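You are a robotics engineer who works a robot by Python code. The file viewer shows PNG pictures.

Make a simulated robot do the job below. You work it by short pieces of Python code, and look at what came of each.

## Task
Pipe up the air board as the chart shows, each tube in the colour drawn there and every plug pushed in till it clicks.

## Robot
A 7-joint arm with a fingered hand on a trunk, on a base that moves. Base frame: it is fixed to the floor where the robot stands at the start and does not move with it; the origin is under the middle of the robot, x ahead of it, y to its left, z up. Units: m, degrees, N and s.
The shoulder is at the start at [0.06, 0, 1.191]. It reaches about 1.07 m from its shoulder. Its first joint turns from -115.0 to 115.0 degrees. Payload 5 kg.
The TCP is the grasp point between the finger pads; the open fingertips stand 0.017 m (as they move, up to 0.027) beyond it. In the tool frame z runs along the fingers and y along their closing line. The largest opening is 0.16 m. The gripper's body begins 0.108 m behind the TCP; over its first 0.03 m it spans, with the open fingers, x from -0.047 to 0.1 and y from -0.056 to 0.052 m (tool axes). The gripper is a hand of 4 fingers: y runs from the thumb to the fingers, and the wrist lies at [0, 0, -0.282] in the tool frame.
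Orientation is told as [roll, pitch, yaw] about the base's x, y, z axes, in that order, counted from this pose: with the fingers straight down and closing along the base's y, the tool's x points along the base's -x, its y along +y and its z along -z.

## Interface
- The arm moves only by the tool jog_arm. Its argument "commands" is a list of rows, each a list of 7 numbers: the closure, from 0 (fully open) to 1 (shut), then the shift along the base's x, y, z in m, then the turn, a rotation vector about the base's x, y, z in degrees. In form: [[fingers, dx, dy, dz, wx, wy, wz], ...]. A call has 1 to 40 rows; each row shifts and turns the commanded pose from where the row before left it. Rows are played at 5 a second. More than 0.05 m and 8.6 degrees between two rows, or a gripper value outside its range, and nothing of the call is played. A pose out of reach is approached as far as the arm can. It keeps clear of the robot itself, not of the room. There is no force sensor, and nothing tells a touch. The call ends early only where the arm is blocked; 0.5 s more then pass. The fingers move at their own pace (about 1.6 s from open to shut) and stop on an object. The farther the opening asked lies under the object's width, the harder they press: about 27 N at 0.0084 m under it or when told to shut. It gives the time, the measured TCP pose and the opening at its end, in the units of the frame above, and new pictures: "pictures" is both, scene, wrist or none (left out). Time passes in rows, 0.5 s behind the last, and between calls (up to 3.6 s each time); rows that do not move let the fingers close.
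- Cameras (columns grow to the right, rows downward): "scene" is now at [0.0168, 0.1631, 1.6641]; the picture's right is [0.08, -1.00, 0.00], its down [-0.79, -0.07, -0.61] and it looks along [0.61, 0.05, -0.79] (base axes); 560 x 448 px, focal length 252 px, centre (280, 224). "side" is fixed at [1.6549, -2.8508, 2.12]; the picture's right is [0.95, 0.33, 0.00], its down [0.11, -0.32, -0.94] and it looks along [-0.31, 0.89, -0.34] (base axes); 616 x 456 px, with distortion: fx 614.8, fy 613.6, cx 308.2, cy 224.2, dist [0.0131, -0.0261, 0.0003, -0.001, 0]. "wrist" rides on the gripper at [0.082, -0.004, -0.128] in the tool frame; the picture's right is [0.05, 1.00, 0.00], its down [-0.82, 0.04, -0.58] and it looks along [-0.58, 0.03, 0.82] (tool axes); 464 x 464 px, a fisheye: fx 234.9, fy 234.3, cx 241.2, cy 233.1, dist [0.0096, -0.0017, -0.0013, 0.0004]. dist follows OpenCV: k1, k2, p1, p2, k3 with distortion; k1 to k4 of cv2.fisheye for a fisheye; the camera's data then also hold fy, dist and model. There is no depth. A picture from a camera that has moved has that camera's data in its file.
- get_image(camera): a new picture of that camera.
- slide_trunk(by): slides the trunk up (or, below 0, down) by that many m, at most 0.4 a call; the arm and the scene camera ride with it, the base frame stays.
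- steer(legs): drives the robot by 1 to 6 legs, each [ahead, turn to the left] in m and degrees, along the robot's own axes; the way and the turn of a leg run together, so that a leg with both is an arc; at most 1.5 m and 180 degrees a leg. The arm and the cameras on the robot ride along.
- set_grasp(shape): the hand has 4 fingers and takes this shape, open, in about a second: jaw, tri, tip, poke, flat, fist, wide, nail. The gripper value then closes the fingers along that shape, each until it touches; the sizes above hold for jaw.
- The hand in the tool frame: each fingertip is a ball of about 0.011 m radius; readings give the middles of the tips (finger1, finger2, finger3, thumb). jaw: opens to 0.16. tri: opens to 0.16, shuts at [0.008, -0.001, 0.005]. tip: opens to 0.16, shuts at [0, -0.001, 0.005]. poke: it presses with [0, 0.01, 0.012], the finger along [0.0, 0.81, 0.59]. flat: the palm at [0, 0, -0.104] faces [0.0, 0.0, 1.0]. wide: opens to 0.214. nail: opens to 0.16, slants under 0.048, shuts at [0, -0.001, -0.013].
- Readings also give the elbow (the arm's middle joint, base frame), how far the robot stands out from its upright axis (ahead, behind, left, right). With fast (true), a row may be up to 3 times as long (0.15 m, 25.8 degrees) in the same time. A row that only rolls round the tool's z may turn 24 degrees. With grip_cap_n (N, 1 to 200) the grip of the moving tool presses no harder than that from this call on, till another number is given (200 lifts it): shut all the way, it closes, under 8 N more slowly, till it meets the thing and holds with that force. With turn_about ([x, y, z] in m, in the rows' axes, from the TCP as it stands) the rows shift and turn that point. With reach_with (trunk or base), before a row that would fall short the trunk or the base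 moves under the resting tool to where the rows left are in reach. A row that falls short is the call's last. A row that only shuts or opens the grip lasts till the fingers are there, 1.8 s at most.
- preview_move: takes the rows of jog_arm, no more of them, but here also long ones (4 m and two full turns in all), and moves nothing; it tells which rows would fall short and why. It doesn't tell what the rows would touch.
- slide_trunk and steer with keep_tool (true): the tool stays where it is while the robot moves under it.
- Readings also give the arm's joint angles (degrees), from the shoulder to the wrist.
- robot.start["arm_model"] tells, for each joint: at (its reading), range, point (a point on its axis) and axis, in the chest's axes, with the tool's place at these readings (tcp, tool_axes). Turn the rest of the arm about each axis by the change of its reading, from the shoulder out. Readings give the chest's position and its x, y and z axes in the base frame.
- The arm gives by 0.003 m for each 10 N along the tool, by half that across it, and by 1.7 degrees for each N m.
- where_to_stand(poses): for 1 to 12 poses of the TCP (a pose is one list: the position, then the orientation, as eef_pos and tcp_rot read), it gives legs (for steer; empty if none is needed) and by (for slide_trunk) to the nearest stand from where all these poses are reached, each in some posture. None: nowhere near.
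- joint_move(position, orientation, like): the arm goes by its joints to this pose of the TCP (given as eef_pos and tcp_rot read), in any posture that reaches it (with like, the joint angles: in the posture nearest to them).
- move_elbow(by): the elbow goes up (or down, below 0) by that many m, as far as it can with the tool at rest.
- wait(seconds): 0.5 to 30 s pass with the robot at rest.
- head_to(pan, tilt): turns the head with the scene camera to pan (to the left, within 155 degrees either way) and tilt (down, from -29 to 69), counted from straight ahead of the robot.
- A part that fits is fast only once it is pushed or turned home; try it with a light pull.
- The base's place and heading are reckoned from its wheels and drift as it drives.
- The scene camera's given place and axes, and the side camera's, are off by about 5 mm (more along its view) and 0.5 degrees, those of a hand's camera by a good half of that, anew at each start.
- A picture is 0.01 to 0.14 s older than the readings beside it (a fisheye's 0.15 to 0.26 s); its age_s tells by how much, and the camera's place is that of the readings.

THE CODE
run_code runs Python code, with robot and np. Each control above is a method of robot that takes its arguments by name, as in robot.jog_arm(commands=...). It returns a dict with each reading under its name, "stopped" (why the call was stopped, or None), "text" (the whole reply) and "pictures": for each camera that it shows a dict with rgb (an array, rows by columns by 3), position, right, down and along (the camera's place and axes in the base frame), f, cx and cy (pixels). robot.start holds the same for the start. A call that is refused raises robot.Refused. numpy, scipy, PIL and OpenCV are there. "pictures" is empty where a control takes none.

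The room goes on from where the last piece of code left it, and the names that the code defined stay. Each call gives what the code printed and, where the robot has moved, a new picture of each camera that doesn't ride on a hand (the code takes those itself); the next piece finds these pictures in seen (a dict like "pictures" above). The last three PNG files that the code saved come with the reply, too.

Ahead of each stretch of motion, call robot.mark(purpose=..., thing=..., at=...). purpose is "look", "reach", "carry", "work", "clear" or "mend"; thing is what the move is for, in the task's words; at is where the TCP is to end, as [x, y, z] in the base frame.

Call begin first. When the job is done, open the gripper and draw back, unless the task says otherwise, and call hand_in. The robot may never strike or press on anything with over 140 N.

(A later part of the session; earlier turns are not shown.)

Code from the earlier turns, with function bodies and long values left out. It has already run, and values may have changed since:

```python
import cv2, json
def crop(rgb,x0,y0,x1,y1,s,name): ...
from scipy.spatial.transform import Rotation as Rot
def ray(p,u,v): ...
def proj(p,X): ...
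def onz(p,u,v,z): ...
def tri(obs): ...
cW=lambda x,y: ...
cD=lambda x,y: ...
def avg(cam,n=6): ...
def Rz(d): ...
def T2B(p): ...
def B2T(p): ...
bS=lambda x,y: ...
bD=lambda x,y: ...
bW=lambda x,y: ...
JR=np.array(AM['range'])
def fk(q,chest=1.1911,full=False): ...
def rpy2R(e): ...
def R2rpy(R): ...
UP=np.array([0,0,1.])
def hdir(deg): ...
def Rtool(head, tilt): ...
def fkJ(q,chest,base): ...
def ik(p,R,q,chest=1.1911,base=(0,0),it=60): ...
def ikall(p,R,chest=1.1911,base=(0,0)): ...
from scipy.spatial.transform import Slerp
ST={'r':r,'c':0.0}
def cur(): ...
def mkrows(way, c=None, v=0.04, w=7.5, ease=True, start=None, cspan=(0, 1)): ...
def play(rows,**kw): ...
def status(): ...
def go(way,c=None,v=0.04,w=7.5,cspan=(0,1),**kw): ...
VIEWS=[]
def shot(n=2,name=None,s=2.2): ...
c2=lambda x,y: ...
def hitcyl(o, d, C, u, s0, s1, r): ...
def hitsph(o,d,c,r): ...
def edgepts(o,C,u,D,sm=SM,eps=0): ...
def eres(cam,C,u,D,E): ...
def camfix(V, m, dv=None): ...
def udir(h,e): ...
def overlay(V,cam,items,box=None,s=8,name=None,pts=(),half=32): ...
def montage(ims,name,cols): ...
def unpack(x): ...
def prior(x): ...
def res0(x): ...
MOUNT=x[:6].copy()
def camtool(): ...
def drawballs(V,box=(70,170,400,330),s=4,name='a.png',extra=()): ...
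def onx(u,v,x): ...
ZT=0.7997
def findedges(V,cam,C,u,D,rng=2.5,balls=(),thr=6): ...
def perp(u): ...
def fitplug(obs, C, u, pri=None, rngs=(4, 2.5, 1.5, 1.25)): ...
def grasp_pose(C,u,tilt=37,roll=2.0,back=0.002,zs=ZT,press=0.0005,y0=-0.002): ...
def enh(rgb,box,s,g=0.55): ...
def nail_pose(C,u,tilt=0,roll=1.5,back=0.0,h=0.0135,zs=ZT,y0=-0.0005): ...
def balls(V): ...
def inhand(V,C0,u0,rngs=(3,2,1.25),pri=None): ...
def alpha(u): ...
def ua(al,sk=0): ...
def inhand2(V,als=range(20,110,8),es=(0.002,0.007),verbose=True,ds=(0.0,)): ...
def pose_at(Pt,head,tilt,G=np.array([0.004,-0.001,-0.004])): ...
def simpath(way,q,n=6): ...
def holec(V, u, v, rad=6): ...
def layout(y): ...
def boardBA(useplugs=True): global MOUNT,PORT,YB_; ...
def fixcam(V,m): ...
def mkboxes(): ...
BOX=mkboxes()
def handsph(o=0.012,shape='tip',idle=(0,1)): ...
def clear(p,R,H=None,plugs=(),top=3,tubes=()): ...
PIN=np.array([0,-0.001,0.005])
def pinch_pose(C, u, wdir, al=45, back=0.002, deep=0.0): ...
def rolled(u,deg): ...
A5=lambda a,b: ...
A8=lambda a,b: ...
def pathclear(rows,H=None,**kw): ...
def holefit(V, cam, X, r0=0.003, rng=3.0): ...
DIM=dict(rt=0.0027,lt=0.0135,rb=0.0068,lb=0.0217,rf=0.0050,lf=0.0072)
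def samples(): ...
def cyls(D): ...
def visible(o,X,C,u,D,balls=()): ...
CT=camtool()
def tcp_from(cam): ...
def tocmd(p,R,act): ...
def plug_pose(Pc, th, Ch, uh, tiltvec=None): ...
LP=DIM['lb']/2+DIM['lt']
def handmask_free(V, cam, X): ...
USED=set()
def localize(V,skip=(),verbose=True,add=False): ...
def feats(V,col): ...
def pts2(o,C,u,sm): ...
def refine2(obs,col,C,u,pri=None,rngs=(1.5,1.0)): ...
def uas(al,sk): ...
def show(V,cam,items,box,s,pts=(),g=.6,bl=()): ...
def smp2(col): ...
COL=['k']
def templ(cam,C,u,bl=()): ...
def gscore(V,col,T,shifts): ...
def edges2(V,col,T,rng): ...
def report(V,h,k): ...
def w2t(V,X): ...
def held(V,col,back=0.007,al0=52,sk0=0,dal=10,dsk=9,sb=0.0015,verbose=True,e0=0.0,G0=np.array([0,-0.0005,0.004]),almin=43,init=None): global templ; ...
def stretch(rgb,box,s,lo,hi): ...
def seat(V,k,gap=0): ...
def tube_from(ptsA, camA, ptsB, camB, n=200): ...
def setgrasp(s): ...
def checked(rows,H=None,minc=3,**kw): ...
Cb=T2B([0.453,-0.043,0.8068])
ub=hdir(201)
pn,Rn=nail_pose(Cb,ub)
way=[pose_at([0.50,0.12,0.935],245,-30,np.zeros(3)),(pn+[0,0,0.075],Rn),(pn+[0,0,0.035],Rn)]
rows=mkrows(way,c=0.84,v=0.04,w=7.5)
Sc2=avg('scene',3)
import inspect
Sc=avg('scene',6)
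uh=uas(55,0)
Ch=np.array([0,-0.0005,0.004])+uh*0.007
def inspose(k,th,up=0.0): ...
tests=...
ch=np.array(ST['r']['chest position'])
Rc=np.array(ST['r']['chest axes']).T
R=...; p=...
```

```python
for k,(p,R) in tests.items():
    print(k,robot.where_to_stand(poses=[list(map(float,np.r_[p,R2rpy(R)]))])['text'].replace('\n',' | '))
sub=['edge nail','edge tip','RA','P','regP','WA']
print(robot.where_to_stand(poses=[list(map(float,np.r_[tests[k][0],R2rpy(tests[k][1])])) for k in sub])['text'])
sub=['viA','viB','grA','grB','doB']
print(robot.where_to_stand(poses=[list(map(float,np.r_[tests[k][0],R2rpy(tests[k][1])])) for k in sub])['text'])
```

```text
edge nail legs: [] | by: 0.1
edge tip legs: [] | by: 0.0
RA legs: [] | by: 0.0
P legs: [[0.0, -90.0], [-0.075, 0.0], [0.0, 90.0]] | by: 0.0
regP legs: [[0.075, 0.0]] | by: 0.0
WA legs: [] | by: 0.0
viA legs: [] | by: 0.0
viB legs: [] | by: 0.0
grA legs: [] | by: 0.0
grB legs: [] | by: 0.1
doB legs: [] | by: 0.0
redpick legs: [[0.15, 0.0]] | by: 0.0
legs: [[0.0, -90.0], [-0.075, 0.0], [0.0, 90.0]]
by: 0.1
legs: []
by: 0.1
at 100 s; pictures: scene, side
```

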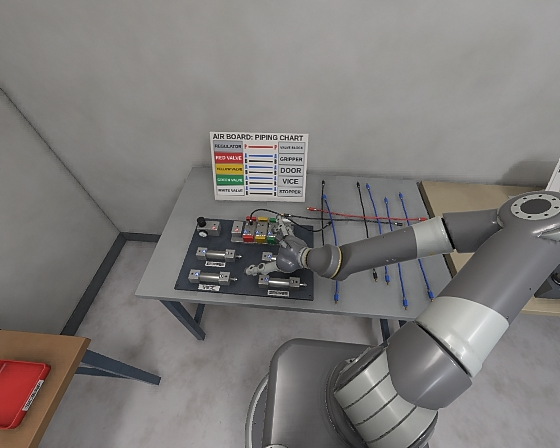

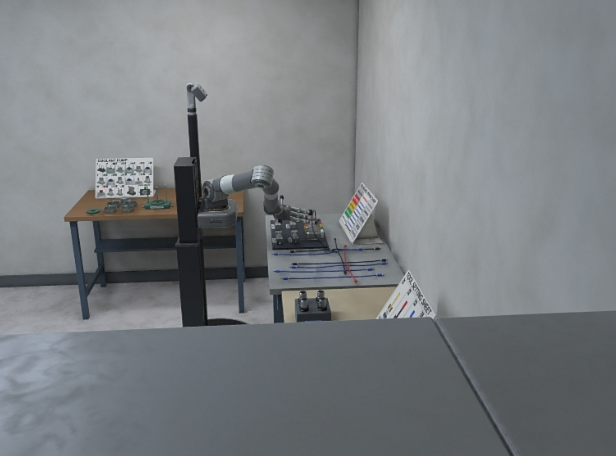

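```python
def longrows(way,start=None,c=0.0):
    p,R=start or ST['cmd']; rows=[]
    for p1,R1 in way:
        rows.append([c]+list(map(float,p1-p))+list(map(float,np.degrees(Rot.from_matrix(R1@R.T).as_rotvec())))); p,R=p1,R1
    return rows
for k in ('P','regP','RA','redpick'):
    mid=pose_at([0.68,0.25,0.95],240,-50)
    print(k,robot.preview_move(commands=longrows([mid,tests[k]]))['text'][:400])
```

```text
P every row is in reach
fingertips at the last pose, as now bent (base frame): [[0.468, 0.488, 0.909], [0.475, 0.522, 0.872], [0.434, 0.495, 0.86], [0.512, 0.697, 0.873]]
regP every row is in reach
fingertips at the last pose, as now bent (base frame): [[0.476, 0.575, 0.909], [0.472, 0.609, 0.873], [0.442, 0.569, 0.861], [0.446, 0.786, 0.873]]
RA every row is in reach
fingertips at the last pose, as now bent (base frame): [[0.503, 0.429, 0.909], [0.501, 0.463, 0.873], [0.468, 0.426, 0.861], [0.49, 0.642, 0.873]]
redpick every row is in reach
fingertips at the last pose, as now bent (base frame): [[0.667, 0.326, 0.816], [0.686, 0.367, 0.795], [0.642, 0.381, 0.817], [0.85, 0.437, 0.791]]
at 100 s; pictures: scene, side
```

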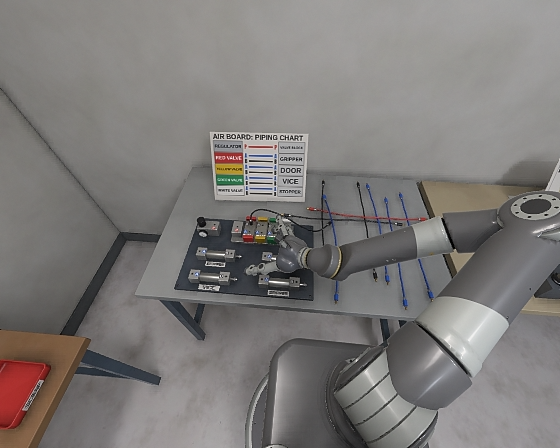

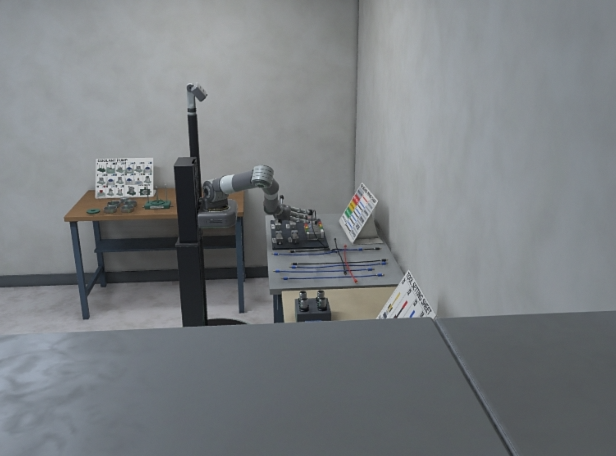

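```python
robot.mark(purpose='reach',thing='near plug of a blue tube',at=[float(x) for x in pn])
z0=ST['r']['chest position'][2]
r=robot.slide_trunk(by=0.11); ST['r']=r
dz=r['chest position'][2]-z0; print(dz,r['stopped'])
ST['cmd']=(ST['cmd'][0]+UP*0.11,ST['cmd'][1]); status()
way=[pose_at([0.50,0.08,0.96],228,-22),(pn+UP*0.045,Rn)]
rows=mkrows(way,0.78,v=0.04,w=7.5)
ok=checked(rows,H=handsph(0.1,'nail'),plugs=USED)
if ok:
    play(rows); status(); V=shot(3,'w.png')
```

```text
0.10919999999999996 None
t 102.2 tcp [0.4088 0.435  1.0399] T [0.5463 0.2407 1.0399] rot [12.6, 57.4, -80.2] open 0.1587 | meas-cmd mm [ 0.  -0.1 -0.4] deg [ 0.1  -0.12  0.  ] q [50.4, 66.3, 57.3, 142.8, -12.4, -26.8, 22.7]
rows 14 clear ((27.7, 'grrod', 'thk1'), 13) would fall short: row 3, 4, 5, 6, 7, 8, 9, 10, 11 (row 3: joint 4 at its end (1 is at the shoulder); short by 0.018 m and 5.0 degrees; another posture of the arm reaches the last pose; with reach_with the robot looks for a place from which the rows are in reach)
at 102 s; pictures: scene, side
```

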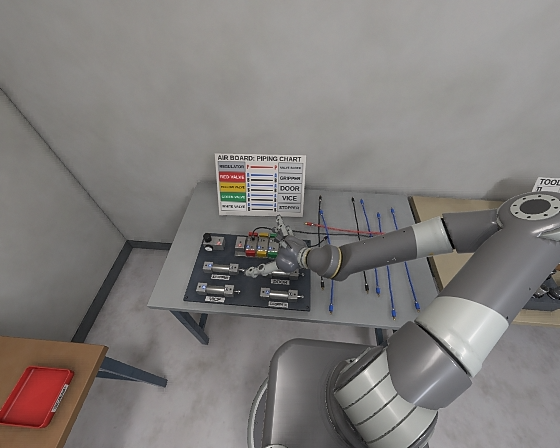

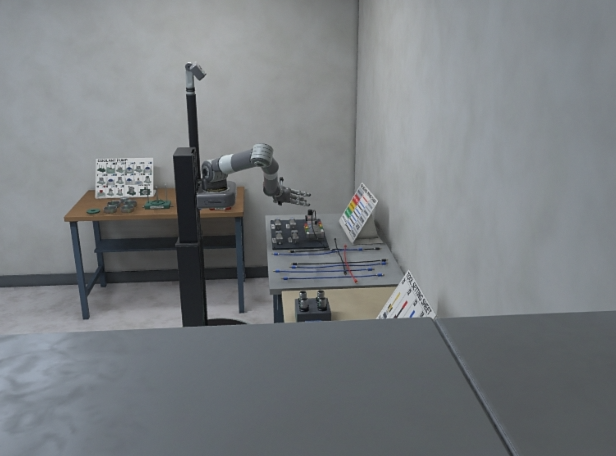

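```python
WR=np.array([0,0,-0.282])
def wpath(p1,R1,n=8,start=None,bulge=np.zeros(3),mix=1.0):
    p0,R0=start or ST['cmd']; sl=Slerp([0,1],Rot.from_matrix([R0,R1])); G=WR*mix; w0=p0+R0@G; w1=p1+R1@G; out=[]
    for f in np.linspace(0,1,n+1)[1:]:
        R=sl(f).as_matrix(); out.append((w0+(w1-w0)*f+np.array(bulge)*4*f*(1-f)-R@G,R))
    return out
way=wpath(pn+UP*0.045,Rn,bulge=T2B([0.02,0,0.0]))
print([np.round(B2T(p),3).tolist() for p,_ in way])
rows=mkrows(way,0.78,v=0.04,w=7.5)
ok=checked(rows,plugs=USED)
if ok:
    play(rows); status(); V=shot(3,'w.png')
```

```text
[[0.567, 0.206, 1.006], [0.577, 0.168, 0.973], [0.578, 0.129, 0.942], [0.57, 0.09, 0.914], [0.552, 0.052, 0.89], [0.526, 0.017, 0.87], [0.493, -0.016, 0.855], [0.453, -0.044, 0.845]]
rows 14 clear ((23.6, 'table', 'thn'), 13) every row is in reach
t 105.5 tcp [0.4353 0.1374 0.8459] T [ 0.4544 -0.0436  0.8459] rot [1.6, 0.2, -159.3] open 0.0437 | meas-cmd mm [1.2 0.8 0.7] deg [-0.02 -0.22 -0.3 ] q [12.4, 49.9, 8.2, 136.2, 54.5, -11.5, 36.7]
at 106 s; pictures: scene, side, w.png
```

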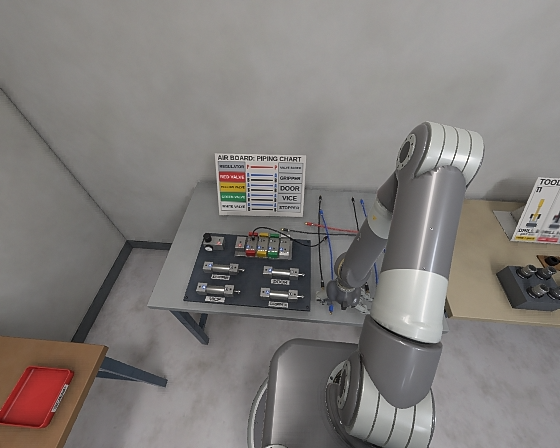

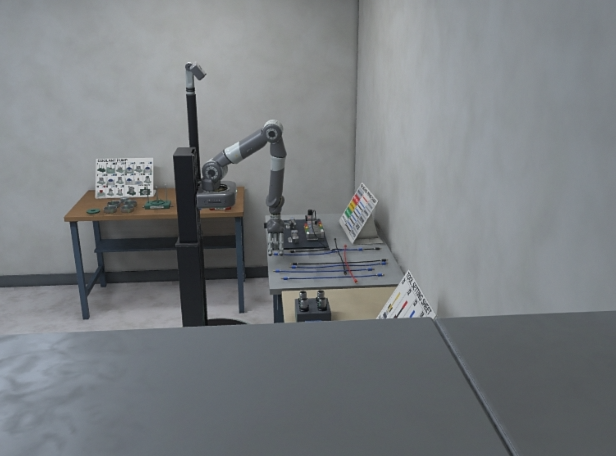

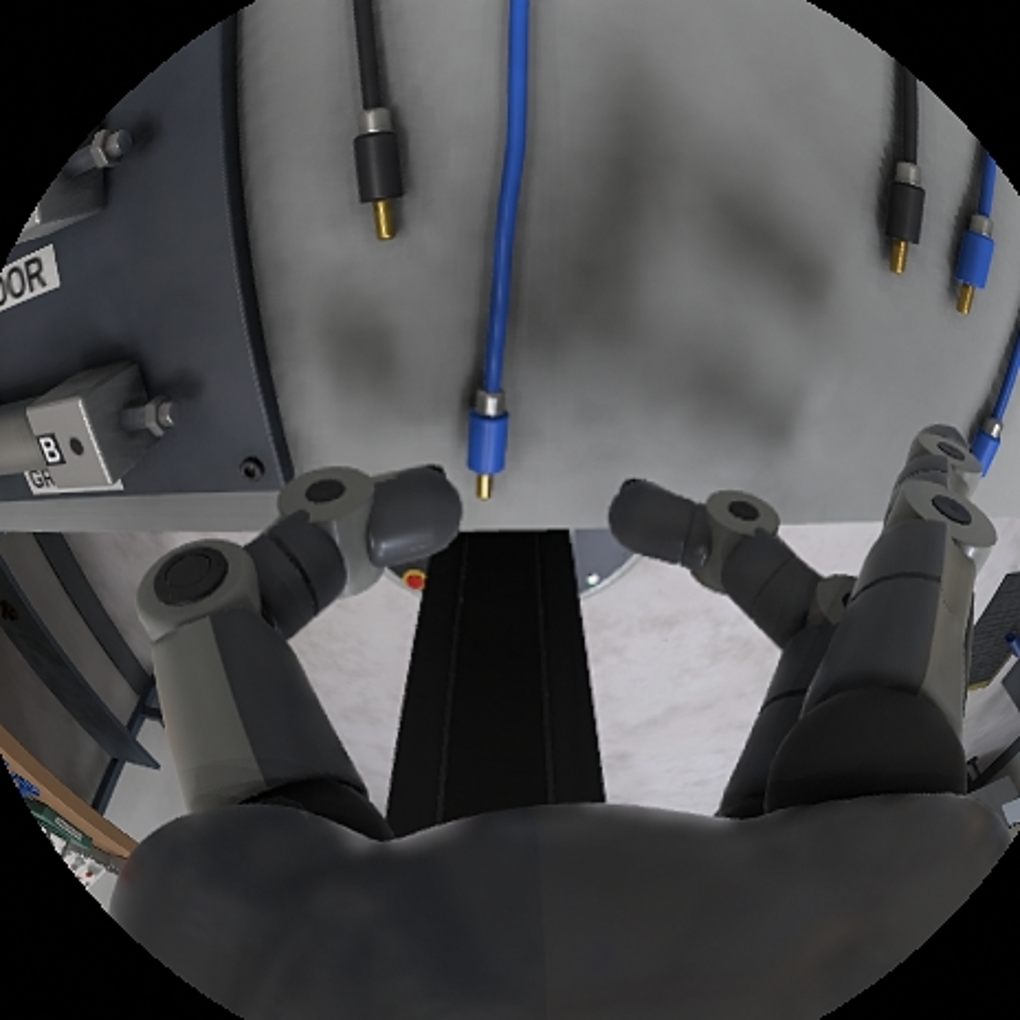

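```python
def wcam(V): return V.get('cam') or camfix(V,MOUNT)
def wballs(V):
    p,R=tcp_from(wcam(V)); return [(p+R@c,r) for c,r in balls(V)]
def box_at(cam,X,h=26):
    q=proj(cam,X).round().astype(int); return np.array([max(q[0]-h,0),max(q[1]-h,0),min(q[0]+h,464),min(q[1]+h,464)])
def flat(V,col,C=None,u=None,px=None,z=ZT+0.0068,name='fit.png',sp=3,span=14,dh=12):
    COL[0]=col; cam=wcam(V); bl=wballs(V)
    if px is not None:
        a=onz(cam,*((np.array(px[0])+.5)/2.2-.5),z); b=onz(cam,*((np.array(px[1])+.5)/2.2-.5),z); u=(a-b)/np.linalg.norm(a-b); C=a-u*LP; span=4
    SH=np.array([(i,j) for i in np.arange(-span,span+.1,1) for j in np.arange(-span,span+.1,1)]); best=(-1e9,)
    for d in np.arange(-dh,dh+.1,3):
        v=Rot.from_rotvec(UP*np.radians(d)).apply(u); sc=gscore(V,col,templ(cam,C,v,bl),SH); i=sc.argmax()
        if sc[i]>best[0]: best=(sc[i],v,SH[i])
    u=best[1]; C=onz(cam,*(proj(cam,C)+best[2]),z)
    C,u,sd,rms,n=refine2([(V,cam,bl)],col,C,u,pri=lambda c,v:[(c[2]-z)/.0004,np.degrees(v[2])/sp],rngs=(2.5,1.5,1.0))
    print('flat: T',np.round(B2T(C),4),'head %.1f pitch %.1f score %.0f rms %.2f n %d'%(np.degrees(np.arctan2(u[1],u[0]))%360,-np.degrees(np.arcsin(u[2])),best[0],rms,n))
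    if name: show(V,cam,[(C,u)],box_at(cam,C,34),10,bl=bl).save(name)
    return C,u
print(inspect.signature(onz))
Cb,ub=flat(V,'b',px=[(484,499),(489,395)])
for col,px in (('k',[(386,239),(375,110)]),('k',[(898,273),(908,165)]),('b',[(964,313),(982,218)])): flat(V,col,px=px,name=None)
cam=wcam(V); print('edge',[np.round(B2T(onz(cam,x/2.2,y/2.2,ZT)),4) for x,y in ((30,531),(470,531),(570,530),(830,523))])
```

```text
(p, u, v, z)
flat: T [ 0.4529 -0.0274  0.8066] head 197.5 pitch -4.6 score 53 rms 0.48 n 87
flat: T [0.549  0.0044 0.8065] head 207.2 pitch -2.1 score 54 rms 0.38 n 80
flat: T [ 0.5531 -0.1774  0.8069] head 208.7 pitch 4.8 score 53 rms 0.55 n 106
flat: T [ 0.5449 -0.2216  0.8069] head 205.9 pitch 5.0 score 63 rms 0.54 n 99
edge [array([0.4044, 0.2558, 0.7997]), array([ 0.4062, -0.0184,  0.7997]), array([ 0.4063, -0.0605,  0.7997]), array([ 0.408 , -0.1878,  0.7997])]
at 106 s; pictures: fit.png
```

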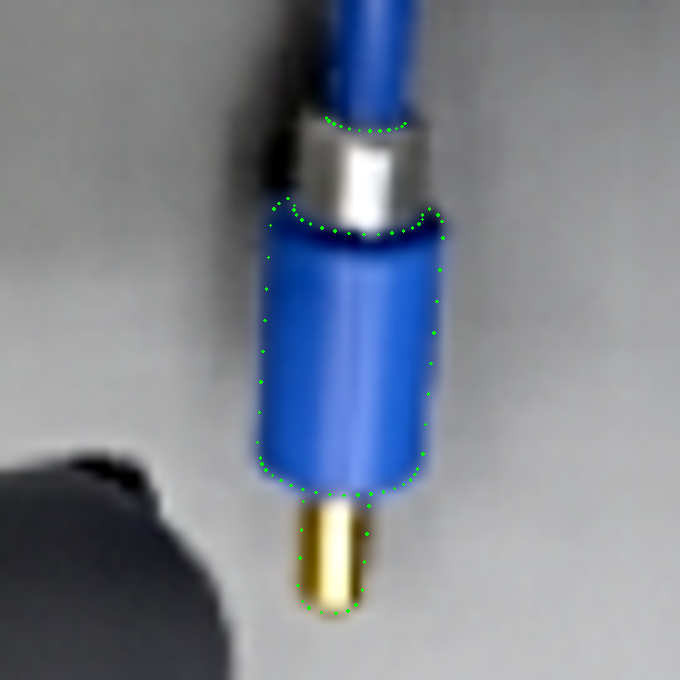

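```python
def nailpick(V,C,u,lift=0.012,c=0.85,**kw):
    u=u*[1,1,0]; u/=np.linalg.norm(u); p,R=nail_pose(C,u,**kw); pc,Rc=tocmd(p,R,tcp_from(wcam(V))); pc[2]=p[2]
    rows=mkrows([(pc+UP*0.016,Rc)],c,v=0.02,w=6)+mkrows([(pc,Rc)],c,v=0.008,start=(pc+UP*0.016,Rc),ease=False)
    for r_ in rows[-2:]: r_[0]=c
    print(pathclear(rows,H=handsph(0.024,'nail'),plugs=USED))
    play(rows); status()
    play([[1,0,0,0,0,0,0]],grip_cap_n=5); print('shut',ST['r']['opening'])
    n=int(np.ceil(lift/0.008)); play([[1,0,0,lift/n,0,0,0]]*n); status()
nailpick(V,Cb,ub,lift=0.008)
V=shot(2,'w.png')
```

```text
((-13.7, 'table', 'f10'), 4)
t 107.1 tcp [0.4251 0.1502 0.7997] T [ 0.45   -0.0278  0.7997] rot [1.3, -0.2, -162.2] open 0.0249 | meas-cmd mm [-0.8 -0.4 -0.5] deg [0.14 0.04 0.06] q [14.9, 58.8, 12.6, 132.5, 54.0, -18.5, 43.1]
shut 0.0079
t 109.4 tcp [0.4249 0.1523 0.808 ] T [ 0.4506 -0.0258  0.808 ] rot [1.5, -0.2, -162.2] open 0.0047 | meas-cmd mm [-1.   1.7 -0.2] deg [-0.05 -0.02  0.06] q [14.7, 57.3, 12.6, 133.3, 55.8, -18.0, 41.6]
at 109 s; pictures: scene, side, w.png
```

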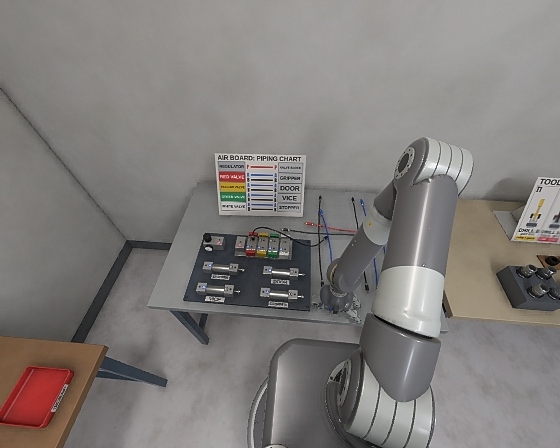

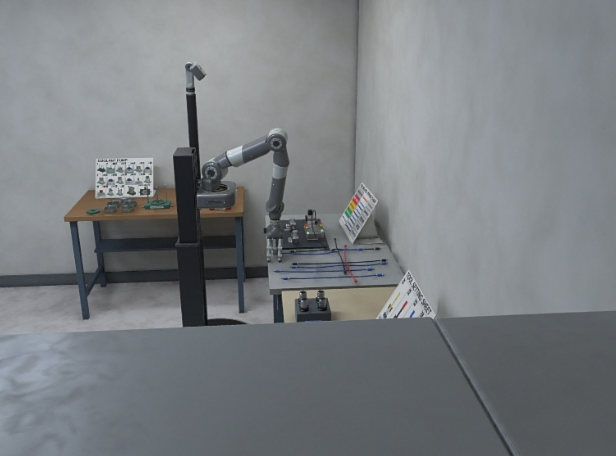

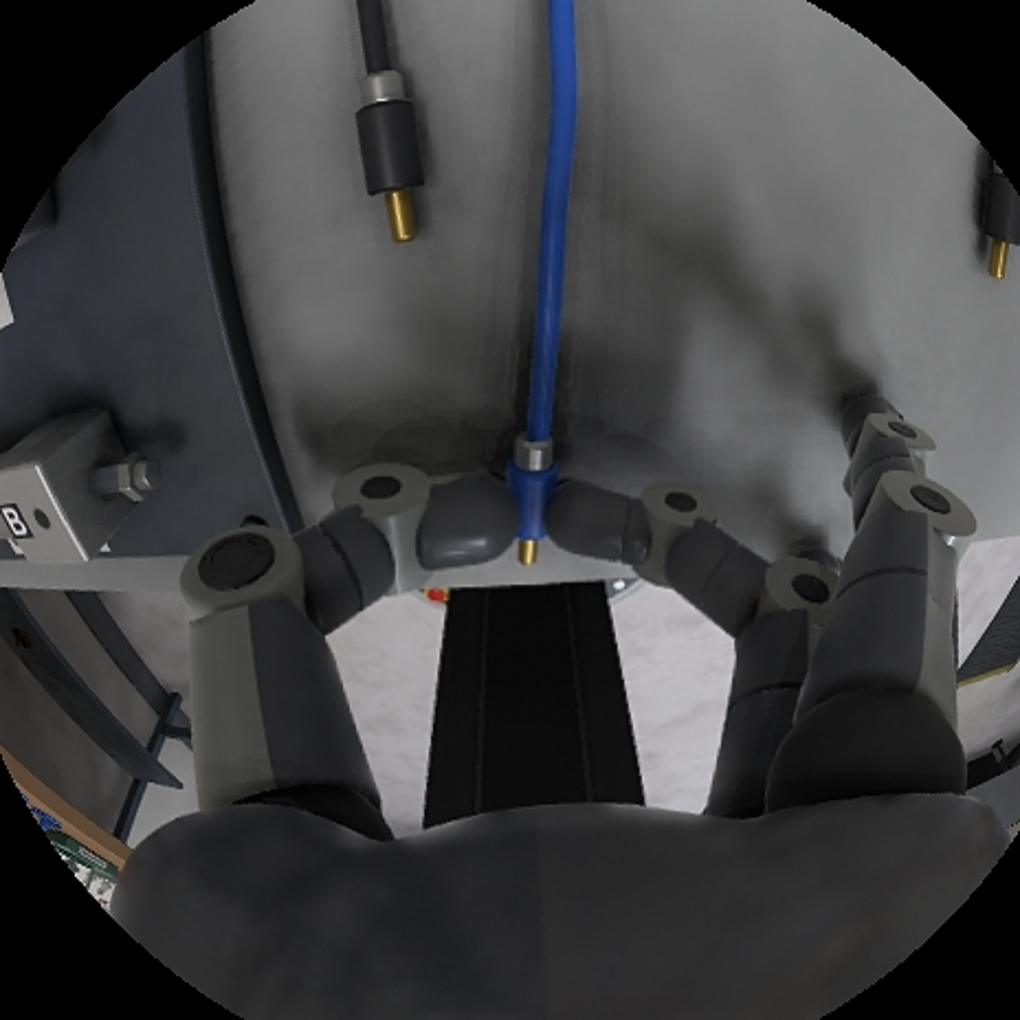

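```python
BOX['table']=(0.405,1.12,-0.45,0.7,0.7997)
p0,R0=ST['cmd']
pe=p0+T2B([0.358-0.4529,-0.005,0]); pe[2]=0.8015
robot.mark(purpose='carry',thing='blue plug, to the table edge for a firm pinch',at=[float(x) for x in pe])
rows=mkrows([(p0+T2B([-0.07,-0.004,0.002]),R0),(pe,R0)],v=0.02)
print(robot.preview_move(commands=rows)['text'][:300])
Ce=T2B([0.358,-0.032,0.804])
for ro in (0,8,12):
  for al in (48,52):
    ue=hdir(198)*np.cos(.08)-UP*np.sin(.08)
    p,R=pinch_pose(Ce,ue,Rot.from_rotvec(ue*np.radians(ro)).apply(UP),al,0.007); print(ro,al,clear(p,R,handsph(0.024)), 'cam z',(p+R@CT['position'])[2])
```

```text
every row is in reach
fingertips at the last pose, as now bent (base frame): [[0.4, 0.021, 0.803], [0.344, 0.098, 0.813], [0.343, 0.002, 0.803], [0.335, 0.126, 0.815]]
0 48 [(-5.5, 'table', 'f1k1'), (38.3, 'plate', 'thk2'), (61.1, 'grrod', 'thk2')] cam z 0.8598369690807316
0 52 [(-4.7, 'table', 'f1k1'), (41.3, 'plate', 'thk2'), (63.8, 'grrod', 'thk2')] cam z 0.869899135235394
8 48 [(2.8, 'table', 'f1k1'), (29.3, 'plate', 'thk2'), (56.4, 'grrod', 'th2')] cam z 0.8585723354482745
8 52 [(5.3, 'table', 'f1k1'), (32.0, 'plate', 'thk2'), (59.0, 'grrod', 'thk2')] cam z 0.8685339373375448
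12 48 [(8.3, 'table', 'f1k1'), (25.1, 'plate', 'thk2'), (52.1, 'grrod', 'th2')] cam z 0.8576311813506831
12 52 [(10.3, 'table', 'thk1'), (27.7, 'plate', 'thk2'), (56.0, 'grrod', 'th2')] cam z 0.8674675371886771
at 109 s; pictures: scene, side
```

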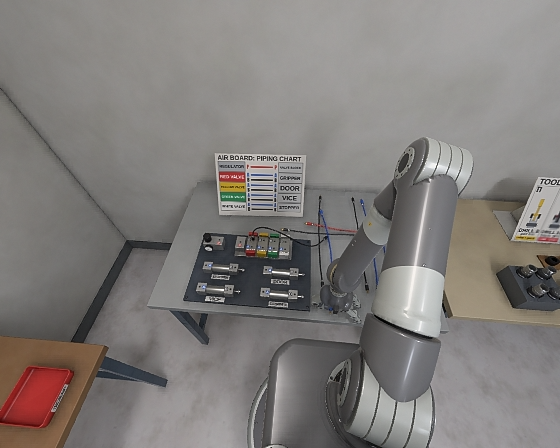

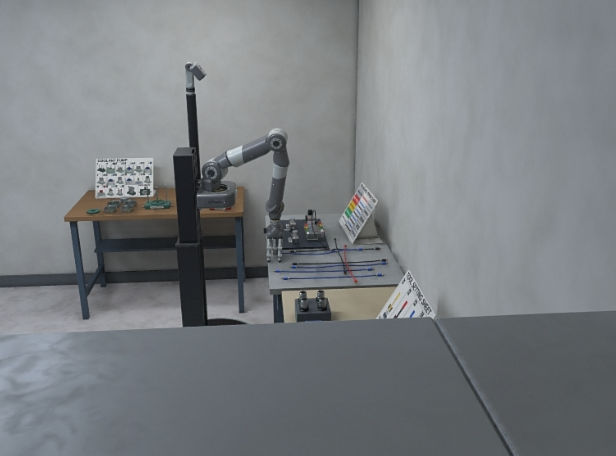

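```python
play(rows); status(); V0=shot(2,'w.png')
```

```text
t 111.0 tcp [0.3398 0.1098 0.8005] T [ 0.3557 -0.0317  0.8005] rot [1.3, -0.1, -162.2] open 0.0046 | meas-cmd mm [-0.7  0.8 -1. ] deg [   0.15   -1.86 -162.19] q [27.5, 64.5, 18.4, 144.7, 44.2, -38.3, 55.6]
at 112 s; pictures: scene, side, w.png
```

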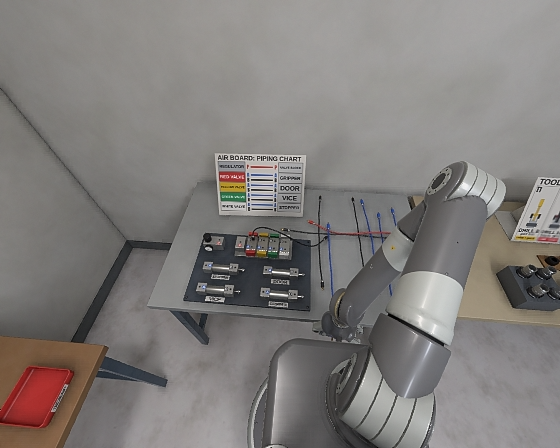

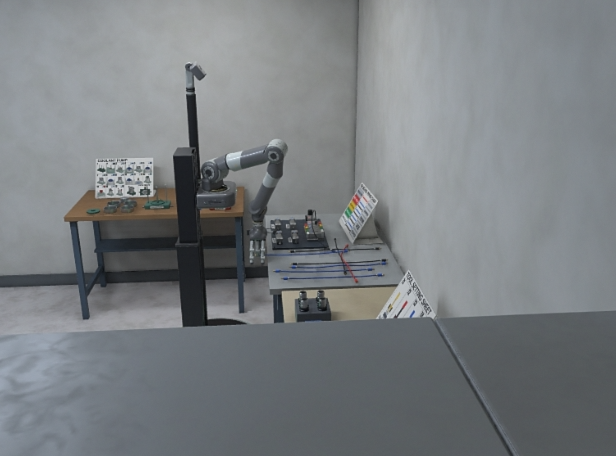

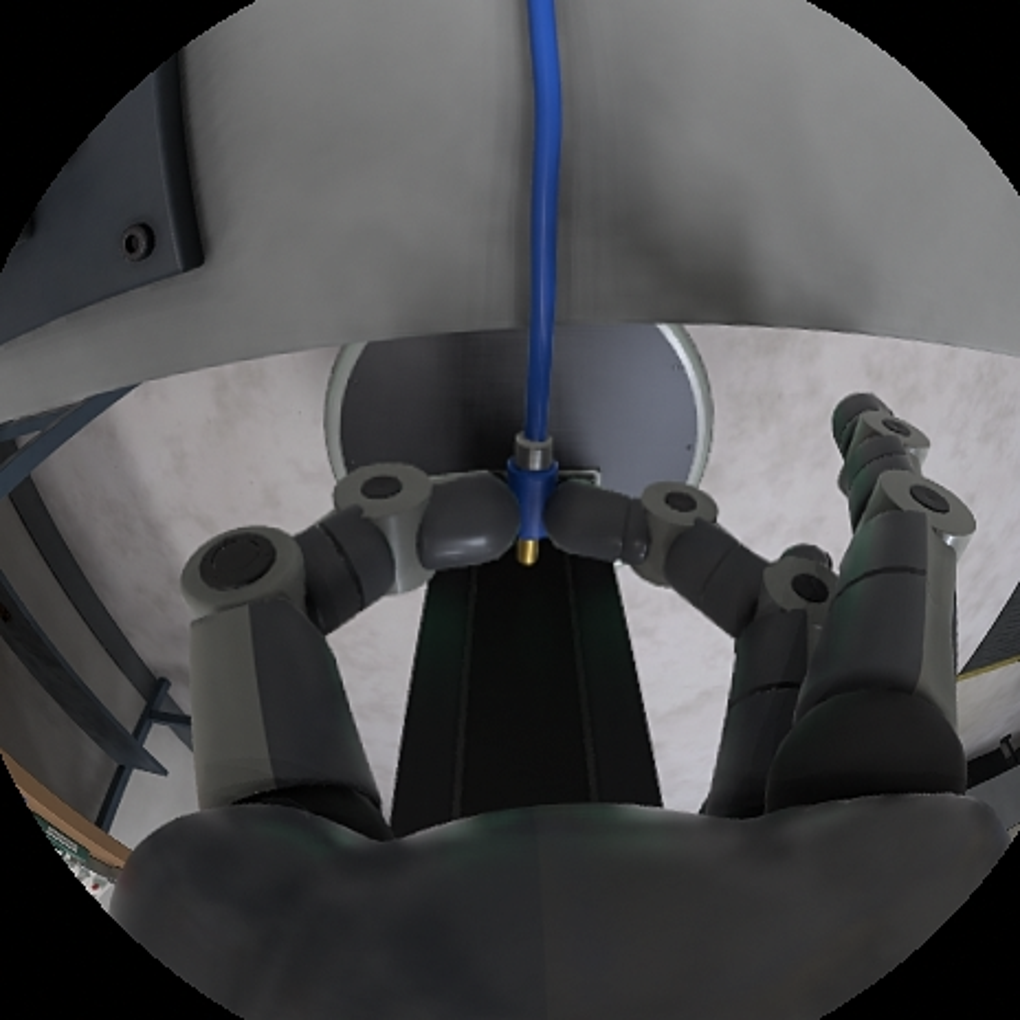

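```python
R0=np.diag([-1.,1,-1]); status()
import types
def gnames(co):
    s=set(co.co_names)
    for c in co.co_consts:
        if isinstance(c,types.CodeType): s|=gnames(c)
    return s
keep=['crop','camR','ray','proj','onz','tri','avg','topdown','T2B','B2T','fk','rpy2R','R2rpy','hdir','Rtool','fkJ','ik','ikall','cur','mkrows','play','status','go','shot','camfix','enh','nail_pose','pose_at','simpath','fixcam','handsph','clear','pinch_pose','rolled','pathclear','holefit','tcp_from','tocmd','plug_pose','handmask_free','localize','feats','pts2','_templ','gscore','edges2','refine2','held','show','report','w2t','seat','setgrasp','checked','wpath','flat','hitcyl','hitsph','perp']
G_=globals(); used=set()
for n in keep: used|={k for k in gnames(G_[n].__code__) if k in G_ and not callable(G_[k]) and not isinstance(G_[k],types.ModuleType)}
print(sorted(used))
```

```text
t 111.0 tcp [0.3398 0.1098 0.8005] T [ 0.3557 -0.0317  0.8005] rot [1.3, -0.1, -162.2] open 0.0046 | meas-cmd mm [-0.7  0.8 -1. ] deg [ 0.17 -0.06  0.06] q [27.5, 64.5, 18.4, 144.7, 44.2, -38.3, 55.6]
['AM', 'BOX', 'COL', 'CT', 'DIM', 'HOBS', 'JA', 'JP', 'JR', 'LOG', 'LP', 'MOUNT', 'PIN', 'PK', 'PORT', 'R0', 'RT', 'S2C', 'ST', 'UP', 'USED', 'VIEWS', 'WR', 'q0', 'robot', 'roll', 'x']
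at 112 s; pictures: none, as the robot has not moved
```

```python
robot.mark(purpose='reach',thing='blue plug, fingertip pinch',at=[float(x) for x in Ce])
setgrasp('tip'); status(); V1=shot(3,'w.png')
```

```text
t 112.5 tcp [0.3399 0.1098 0.8007] T [ 0.3558 -0.0317  0.8007] rot [1.4, -0.2, -162.2] open 0.1586 | meas-cmd mm [-0.6  0.8 -0.8] deg [0.05 0.01 0.06] q [27.5, 64.4, 18.4, 144.6, 44.3, -38.1, 55.5]
at 112 s; pictures: scene, side, w.png
```

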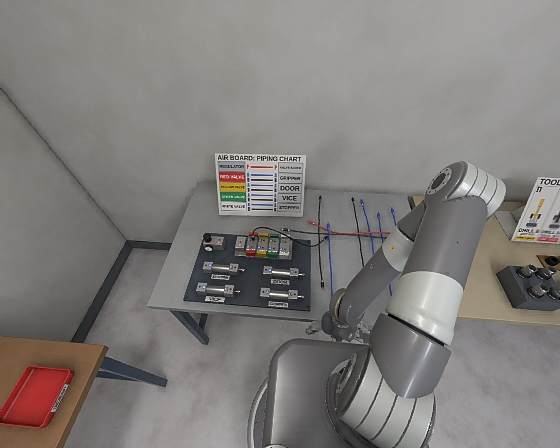

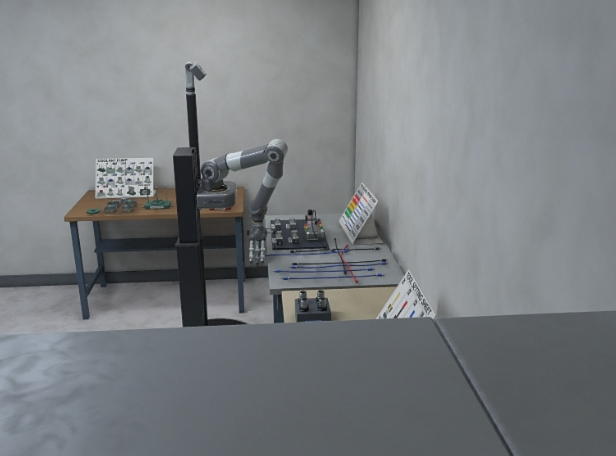

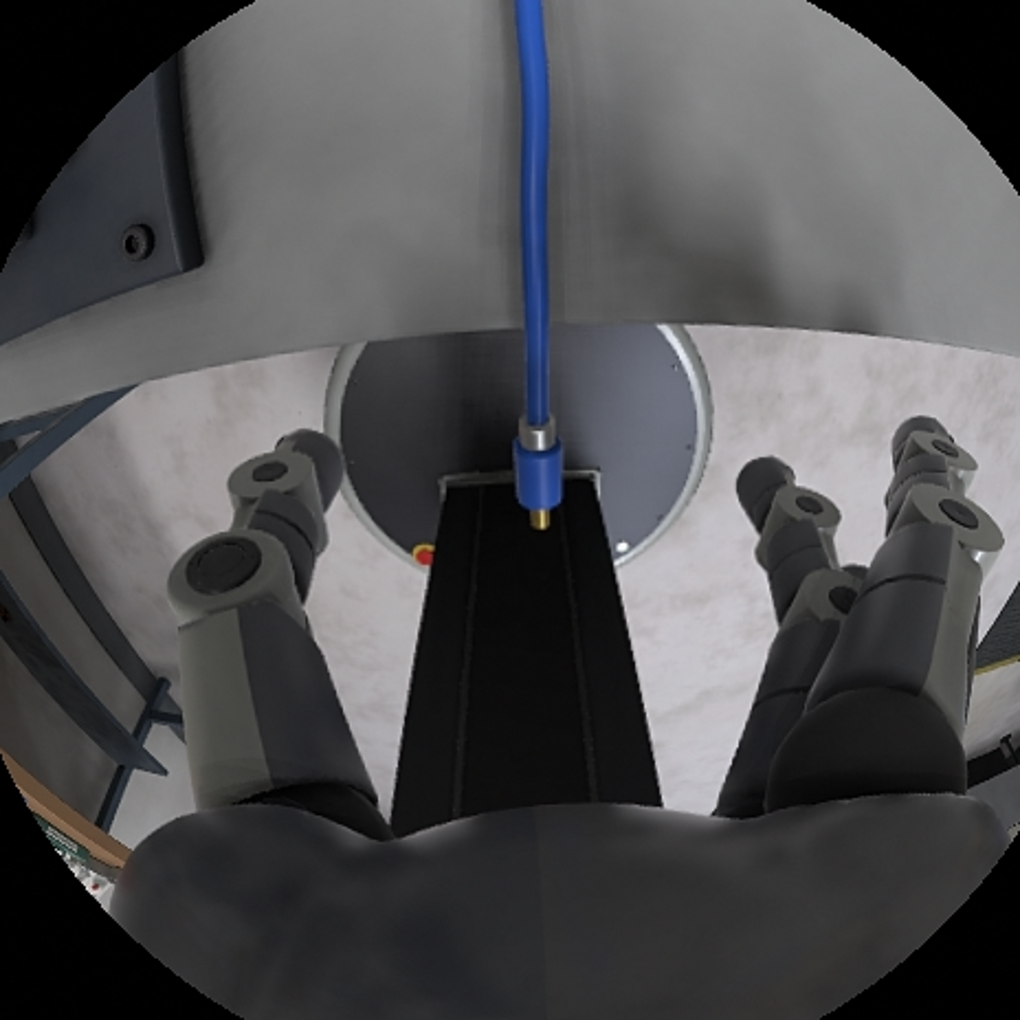

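```python
def air(Vs,col,C,u,pri=None,name='fit.png',span=8,dp=12,dh=9,s=9):
    COL[0]=col; V=Vs[-1]; cam=wcam(V); bl=wballs(V); C0=C.copy()
    SH=np.array([(i,j) for i in np.arange(-span,span+.1,1) for j in np.arange(-span,span+.1,1)]); best=(-1e9,); e1=np.cross(u,UP); e1/=np.linalg.norm(e1); e2=np.cross(e1,u)
    for d1 in np.arange(-dh,dh+.1,3):
        for d2 in np.arange(-dp,dp+.1,4):
            v=u+np.radians(d1)*e1+np.radians(d2)*e2; v/=np.linalg.norm(v); sc=gscore(V,col,templ(cam,C,v,bl),SH); i=sc.argmax()
            if sc[i]>best[0]: best=(sc[i],v,SH[i])
    u=best[1]; d=ray(cam,*(proj(cam,C)+best[2])); C=cam['position']+d*np.linalg.norm(C-cam['position'])
    if len(Vs)>1:
        c0=wcam(Vs[0]); C=tri([(cam,*proj(cam,C)),(c0,*proj(c0,C0))])[0]
    C,u,sd,rms,n=refine2([(W,wcam(W),wballs(W)) for W in Vs],col,C,u,pri=pri,rngs=(2.5,1.5,1.0))
    print('air: T',np.round(B2T(C),4),'head %.1f pitch %.1f score %.0f rms %.2f n %d'%(np.degrees(np.arctan2(u[1],u[0]))%360,-np.degrees(np.arcsin(u[2])),best[0],rms,n),np.round(sd,1))
    if name: montage([show(W,wcam(W),[(C,u)],box_at(wcam(W),C,34),s,bl=wballs(W)) for W in Vs],name,len(Vs))
    return C,u
V0['eef']=cur()
Ch0,uh0=air([V0],'b',T2B([0.357,-0.032,0.808]),hdir(198),name=None)
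Ce,ue=air([V1],'b',T2B([0.357,-0.032,0.802]),hdir(203)*.99-UP*.14)
```

```text
air: T [ 0.3576 -0.0298  0.8041] head 197.2 pitch -7.1 score 38 rms 0.61 n 61 [0.8 0.4 1.3 0.4 1.2]
air: T [ 0.3584 -0.0329  0.7929] head 204.1 pitch 0.2 score 38 rms 0.58 n 70 [0.9 0.4 1.6 0.4 1.6]
at 112 s; pictures: fit.png
```

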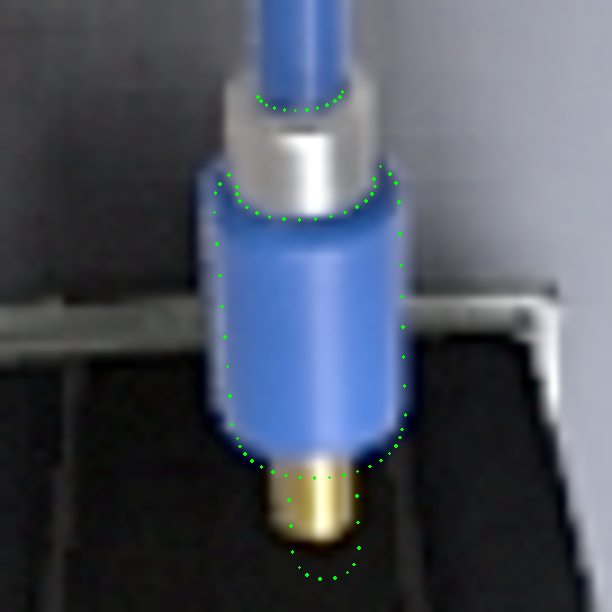

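```python
import time
_feats,_edges2,_gscore=feats,edges2,gscore
def feats3(V,col):
    if V.get('f3col')!=col:
        f=V['rgb'].astype(np.float32); Y=f@np.array([.299,.587,.114],np.float32); s=cv2.GaussianBlur(Y,(0,0),2.5)*.5+45
        Fc={'k':-np.log(Y+12)*60,'b':np.clip(f[...,2]-f[...,0],0,None)/s*70,'r':np.clip(f[...,0]-f[...,1],0,None)/s*60}[col]
        Bp=np.clip(np.minimum(f[...,0]-f[...,2],2*(f[...,1]-f[...,2])),0,60)/s*110
        if col=='r': Bp=np.clip(f[...,1]-f[...,2],0,50)/s*130
        V['F3']=[a.astype(np.float32) for a in (Fc,Bp,np.log(Y+40)*70)]; V['f3col']=col
        V['G3']=[(cv2.Sobel(a,-1,1,0,ksize=3)/8,cv2.Sobel(a,-1,0,1,ksize=3)/8) for a in V['F3']]
    return V['F3'],V['G3']
def edges3(V,col,T,rng):
    if col=='k': return _edges2(V,col,T,rng)
    F,G=feats3(V,col); sm,uv,n=T; ts=np.arange(-rng-.5,rng+.51,.25); P=(uv[:,None]+ts[None,:,None]*n[:,None]).astype(np.float32)
    rm=lambda A:cv2.remap(A,P[...,0],P[...,1],cv2.INTER_CUBIC)
    pr=np.where((sm[:,6]==0)[:,None],rm(F[0]),rm(F[1])); pl=rm(F[2])
    g=(pr[:,4:]-pr[:,:-4])*sm[:,5:6]; gl=np.abs(pl[:,4:]-pl[:,:-4]); g=np.where(g>0,g+gl*np.minimum(g/4,1),g)
    tc=ts[2:-2]; j=(g*np.exp(-.5*(tc/rng)**2)).argmax(1); ok=(j>0)&(j<len(tc)-1); j=np.clip(j,1,len(tc)-2); I=np.arange(len(j))
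    a,b,c=g[I,j-1],g[I,j],g[I,j+1]; off=tc[j]+.25*np.clip(.5*(a-c)/np.minimum(a-2*b+c,-1e-6),-1,1); ok&=b>2.5
    return sm[ok],(uv+off[:,None]*n)[ok],n[ok],np.minimum(b[ok]/14,1)
def gscore3(V,col,T,shifts):
    if col=='k': return _gscore(V,col,T,shifts)
    F,G=feats3(V,col); sm,uv,n=T; P=(uv[None]+shifts[:,None]).astype(np.float32); px,py=np.ascontiguousarray(P[...,0]),np.ascontiguousarray(P[...,1])
    gs=[cv2.remap(G[ch][0],px,py,1)*n[:,0]+cv2.remap(G[ch][1],px,py,1)*n[:,1] for ch in range(3)]
    g=np.where(sm[:,6]==0,gs[0],gs[1])*sm[:,5]; g=np.where(g>0,g+np.abs(gs[2])*np.minimum(g/4,1),g)
    return (np.tanh(g/16)-.25).sum(1)
edges2,gscore=edges3,gscore3
Ce,ue=air([V1],'b',T2B([0.357,-0.032,0.798]),hdir(203)*.98-UP*.2)
flat(VIEWS[-4],'b',px=[(484,499),(489,395)],name='f2.png');
```

```text
air: T [ 0.3647 -0.0323  0.8007] head 202.9 pitch 11.3 score 54 rms 0.59 n 85 [0.8 0.4 1.4 0.3 0.8]
flat: T [ 0.4531 -0.0273  0.8067] head 197.4 pitch -3.6 score 51 rms 0.42 n 86
at 112 s; pictures: fit.png, f2.png
```

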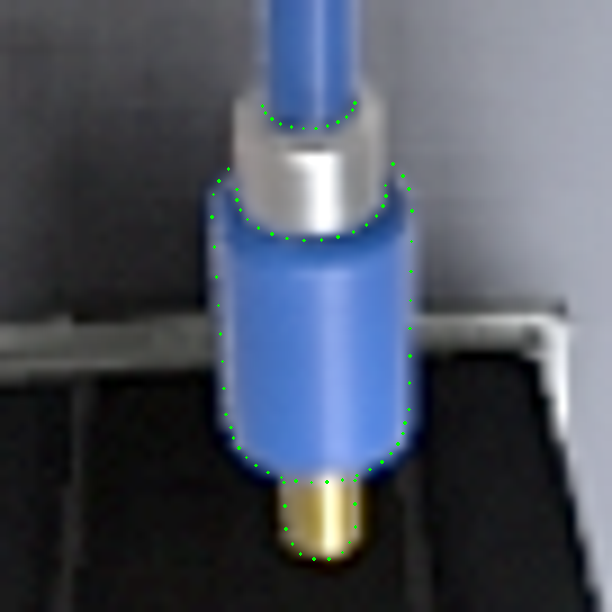

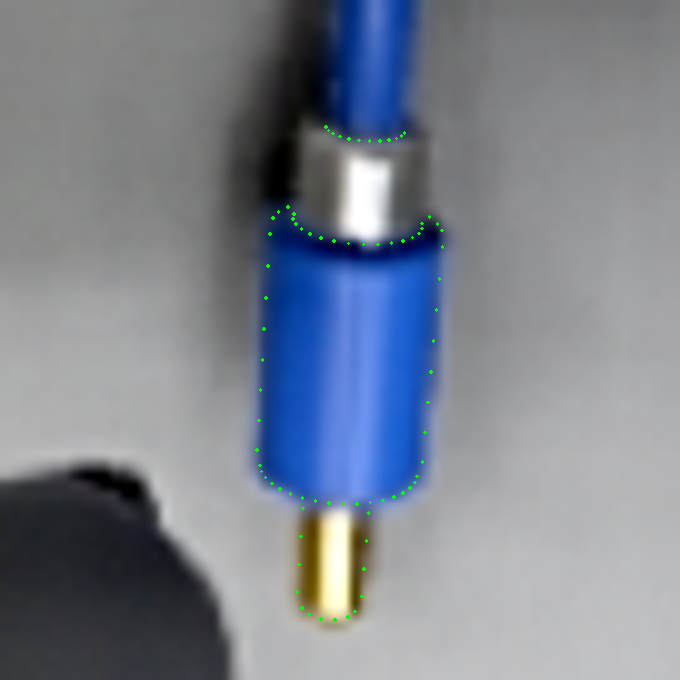

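```python
Ce=T2B([0.361,-0.0325,0.7953]); ue=hdir(203)*np.cos(np.radians(12))-UP*np.sin(np.radians(12))
wd=Rot.from_rotvec(ue*np.radians(12)).apply(UP)
p,R=pinch_pose(Ce,ue,wd,48,0.007); print(clear(p,R,handsph(0.04)))
pc,Rc=tocmd(p,R,tcp_from(wcam(V1)))
rows=mkrows([(pc,Rc)],0.76,v=0.03,w=6)
if checked(rows,plugs=USED,minc=2):
    play(rows,grip_cap_n=200); play([[0.76,0,0,0,0,0,0]]); status(); V2=shot(3,'w.png')
    Ce,ue=air([V1,V2],'b',Ce,ue)
for al in (50,55):
    uh=uas(al,0); Ch=np.array([0,-0.0005,0.004])+uh*0.007
    print(al,[(th,clear(*plug_pose(PORT['RA']+UP*0.0109,th,Ch,uh),plugs=USED,top=1)[0]) for th in range(-40,31,10)])
```

```text
[(1.6, 'table', 'f10'), (22.4, 'plate', 'thk2'), (51.0, 'grrod', 'palm')]
rows 7 clear ((2.9, 'table', 'f10'), 6) every row is in reach
t 115.5 tcp [0.353 0.115 0.802] T [ 0.3699 -0.0321  0.802 ] rot [13.2, -28.8, -166.3] open 0.0391 | meas-cmd mm [0.1 1.2 0.2] deg [ 0.37 -0.31 -0.2 ] q [-34.0, 70.9, -28.3, 120.2, 36.5, 42.6, 51.3]
air: T [ 0.3609 -0.032   0.7945] head 203.2 pitch 8.3 score 43 rms 0.64 n 139 [0.1 0.1 0.2 0.3 0.4]
50 [(-40, (-6.4, 'doAh', 'f30')), (-30, (2.1, 'valves', 'thn')), (-20, (2.1, 'valves', 'thn')), (-10, (-5.7, 'fcaps', 'f30')), (0, (-17.1, 'fcaps', 'f30')), (10, (-18.1, 'valves', 'f30')), (20, (-18.1, 'valves', 'f30')), (30, (-18.1, 'valves', 'f30'))]
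55 [(-40, (-6.2, 'doAh', 'f30')), (-30, (1.4, 'doAh', 'f30')), (-20, (2.9, 'valves', 'thn')), (-10, (-7.7, 'fcaps', 'f30')), (0, (-16.3, 'fcaps', 'f30')), (10, (-19.7, 'valves', 'f30')), (20, (-19.7, 'valves', 'f30')), (30, (-19.7, 'valves', 'f30'))]
at 116 s; pictures: scene, side, w.png, fit.png
```

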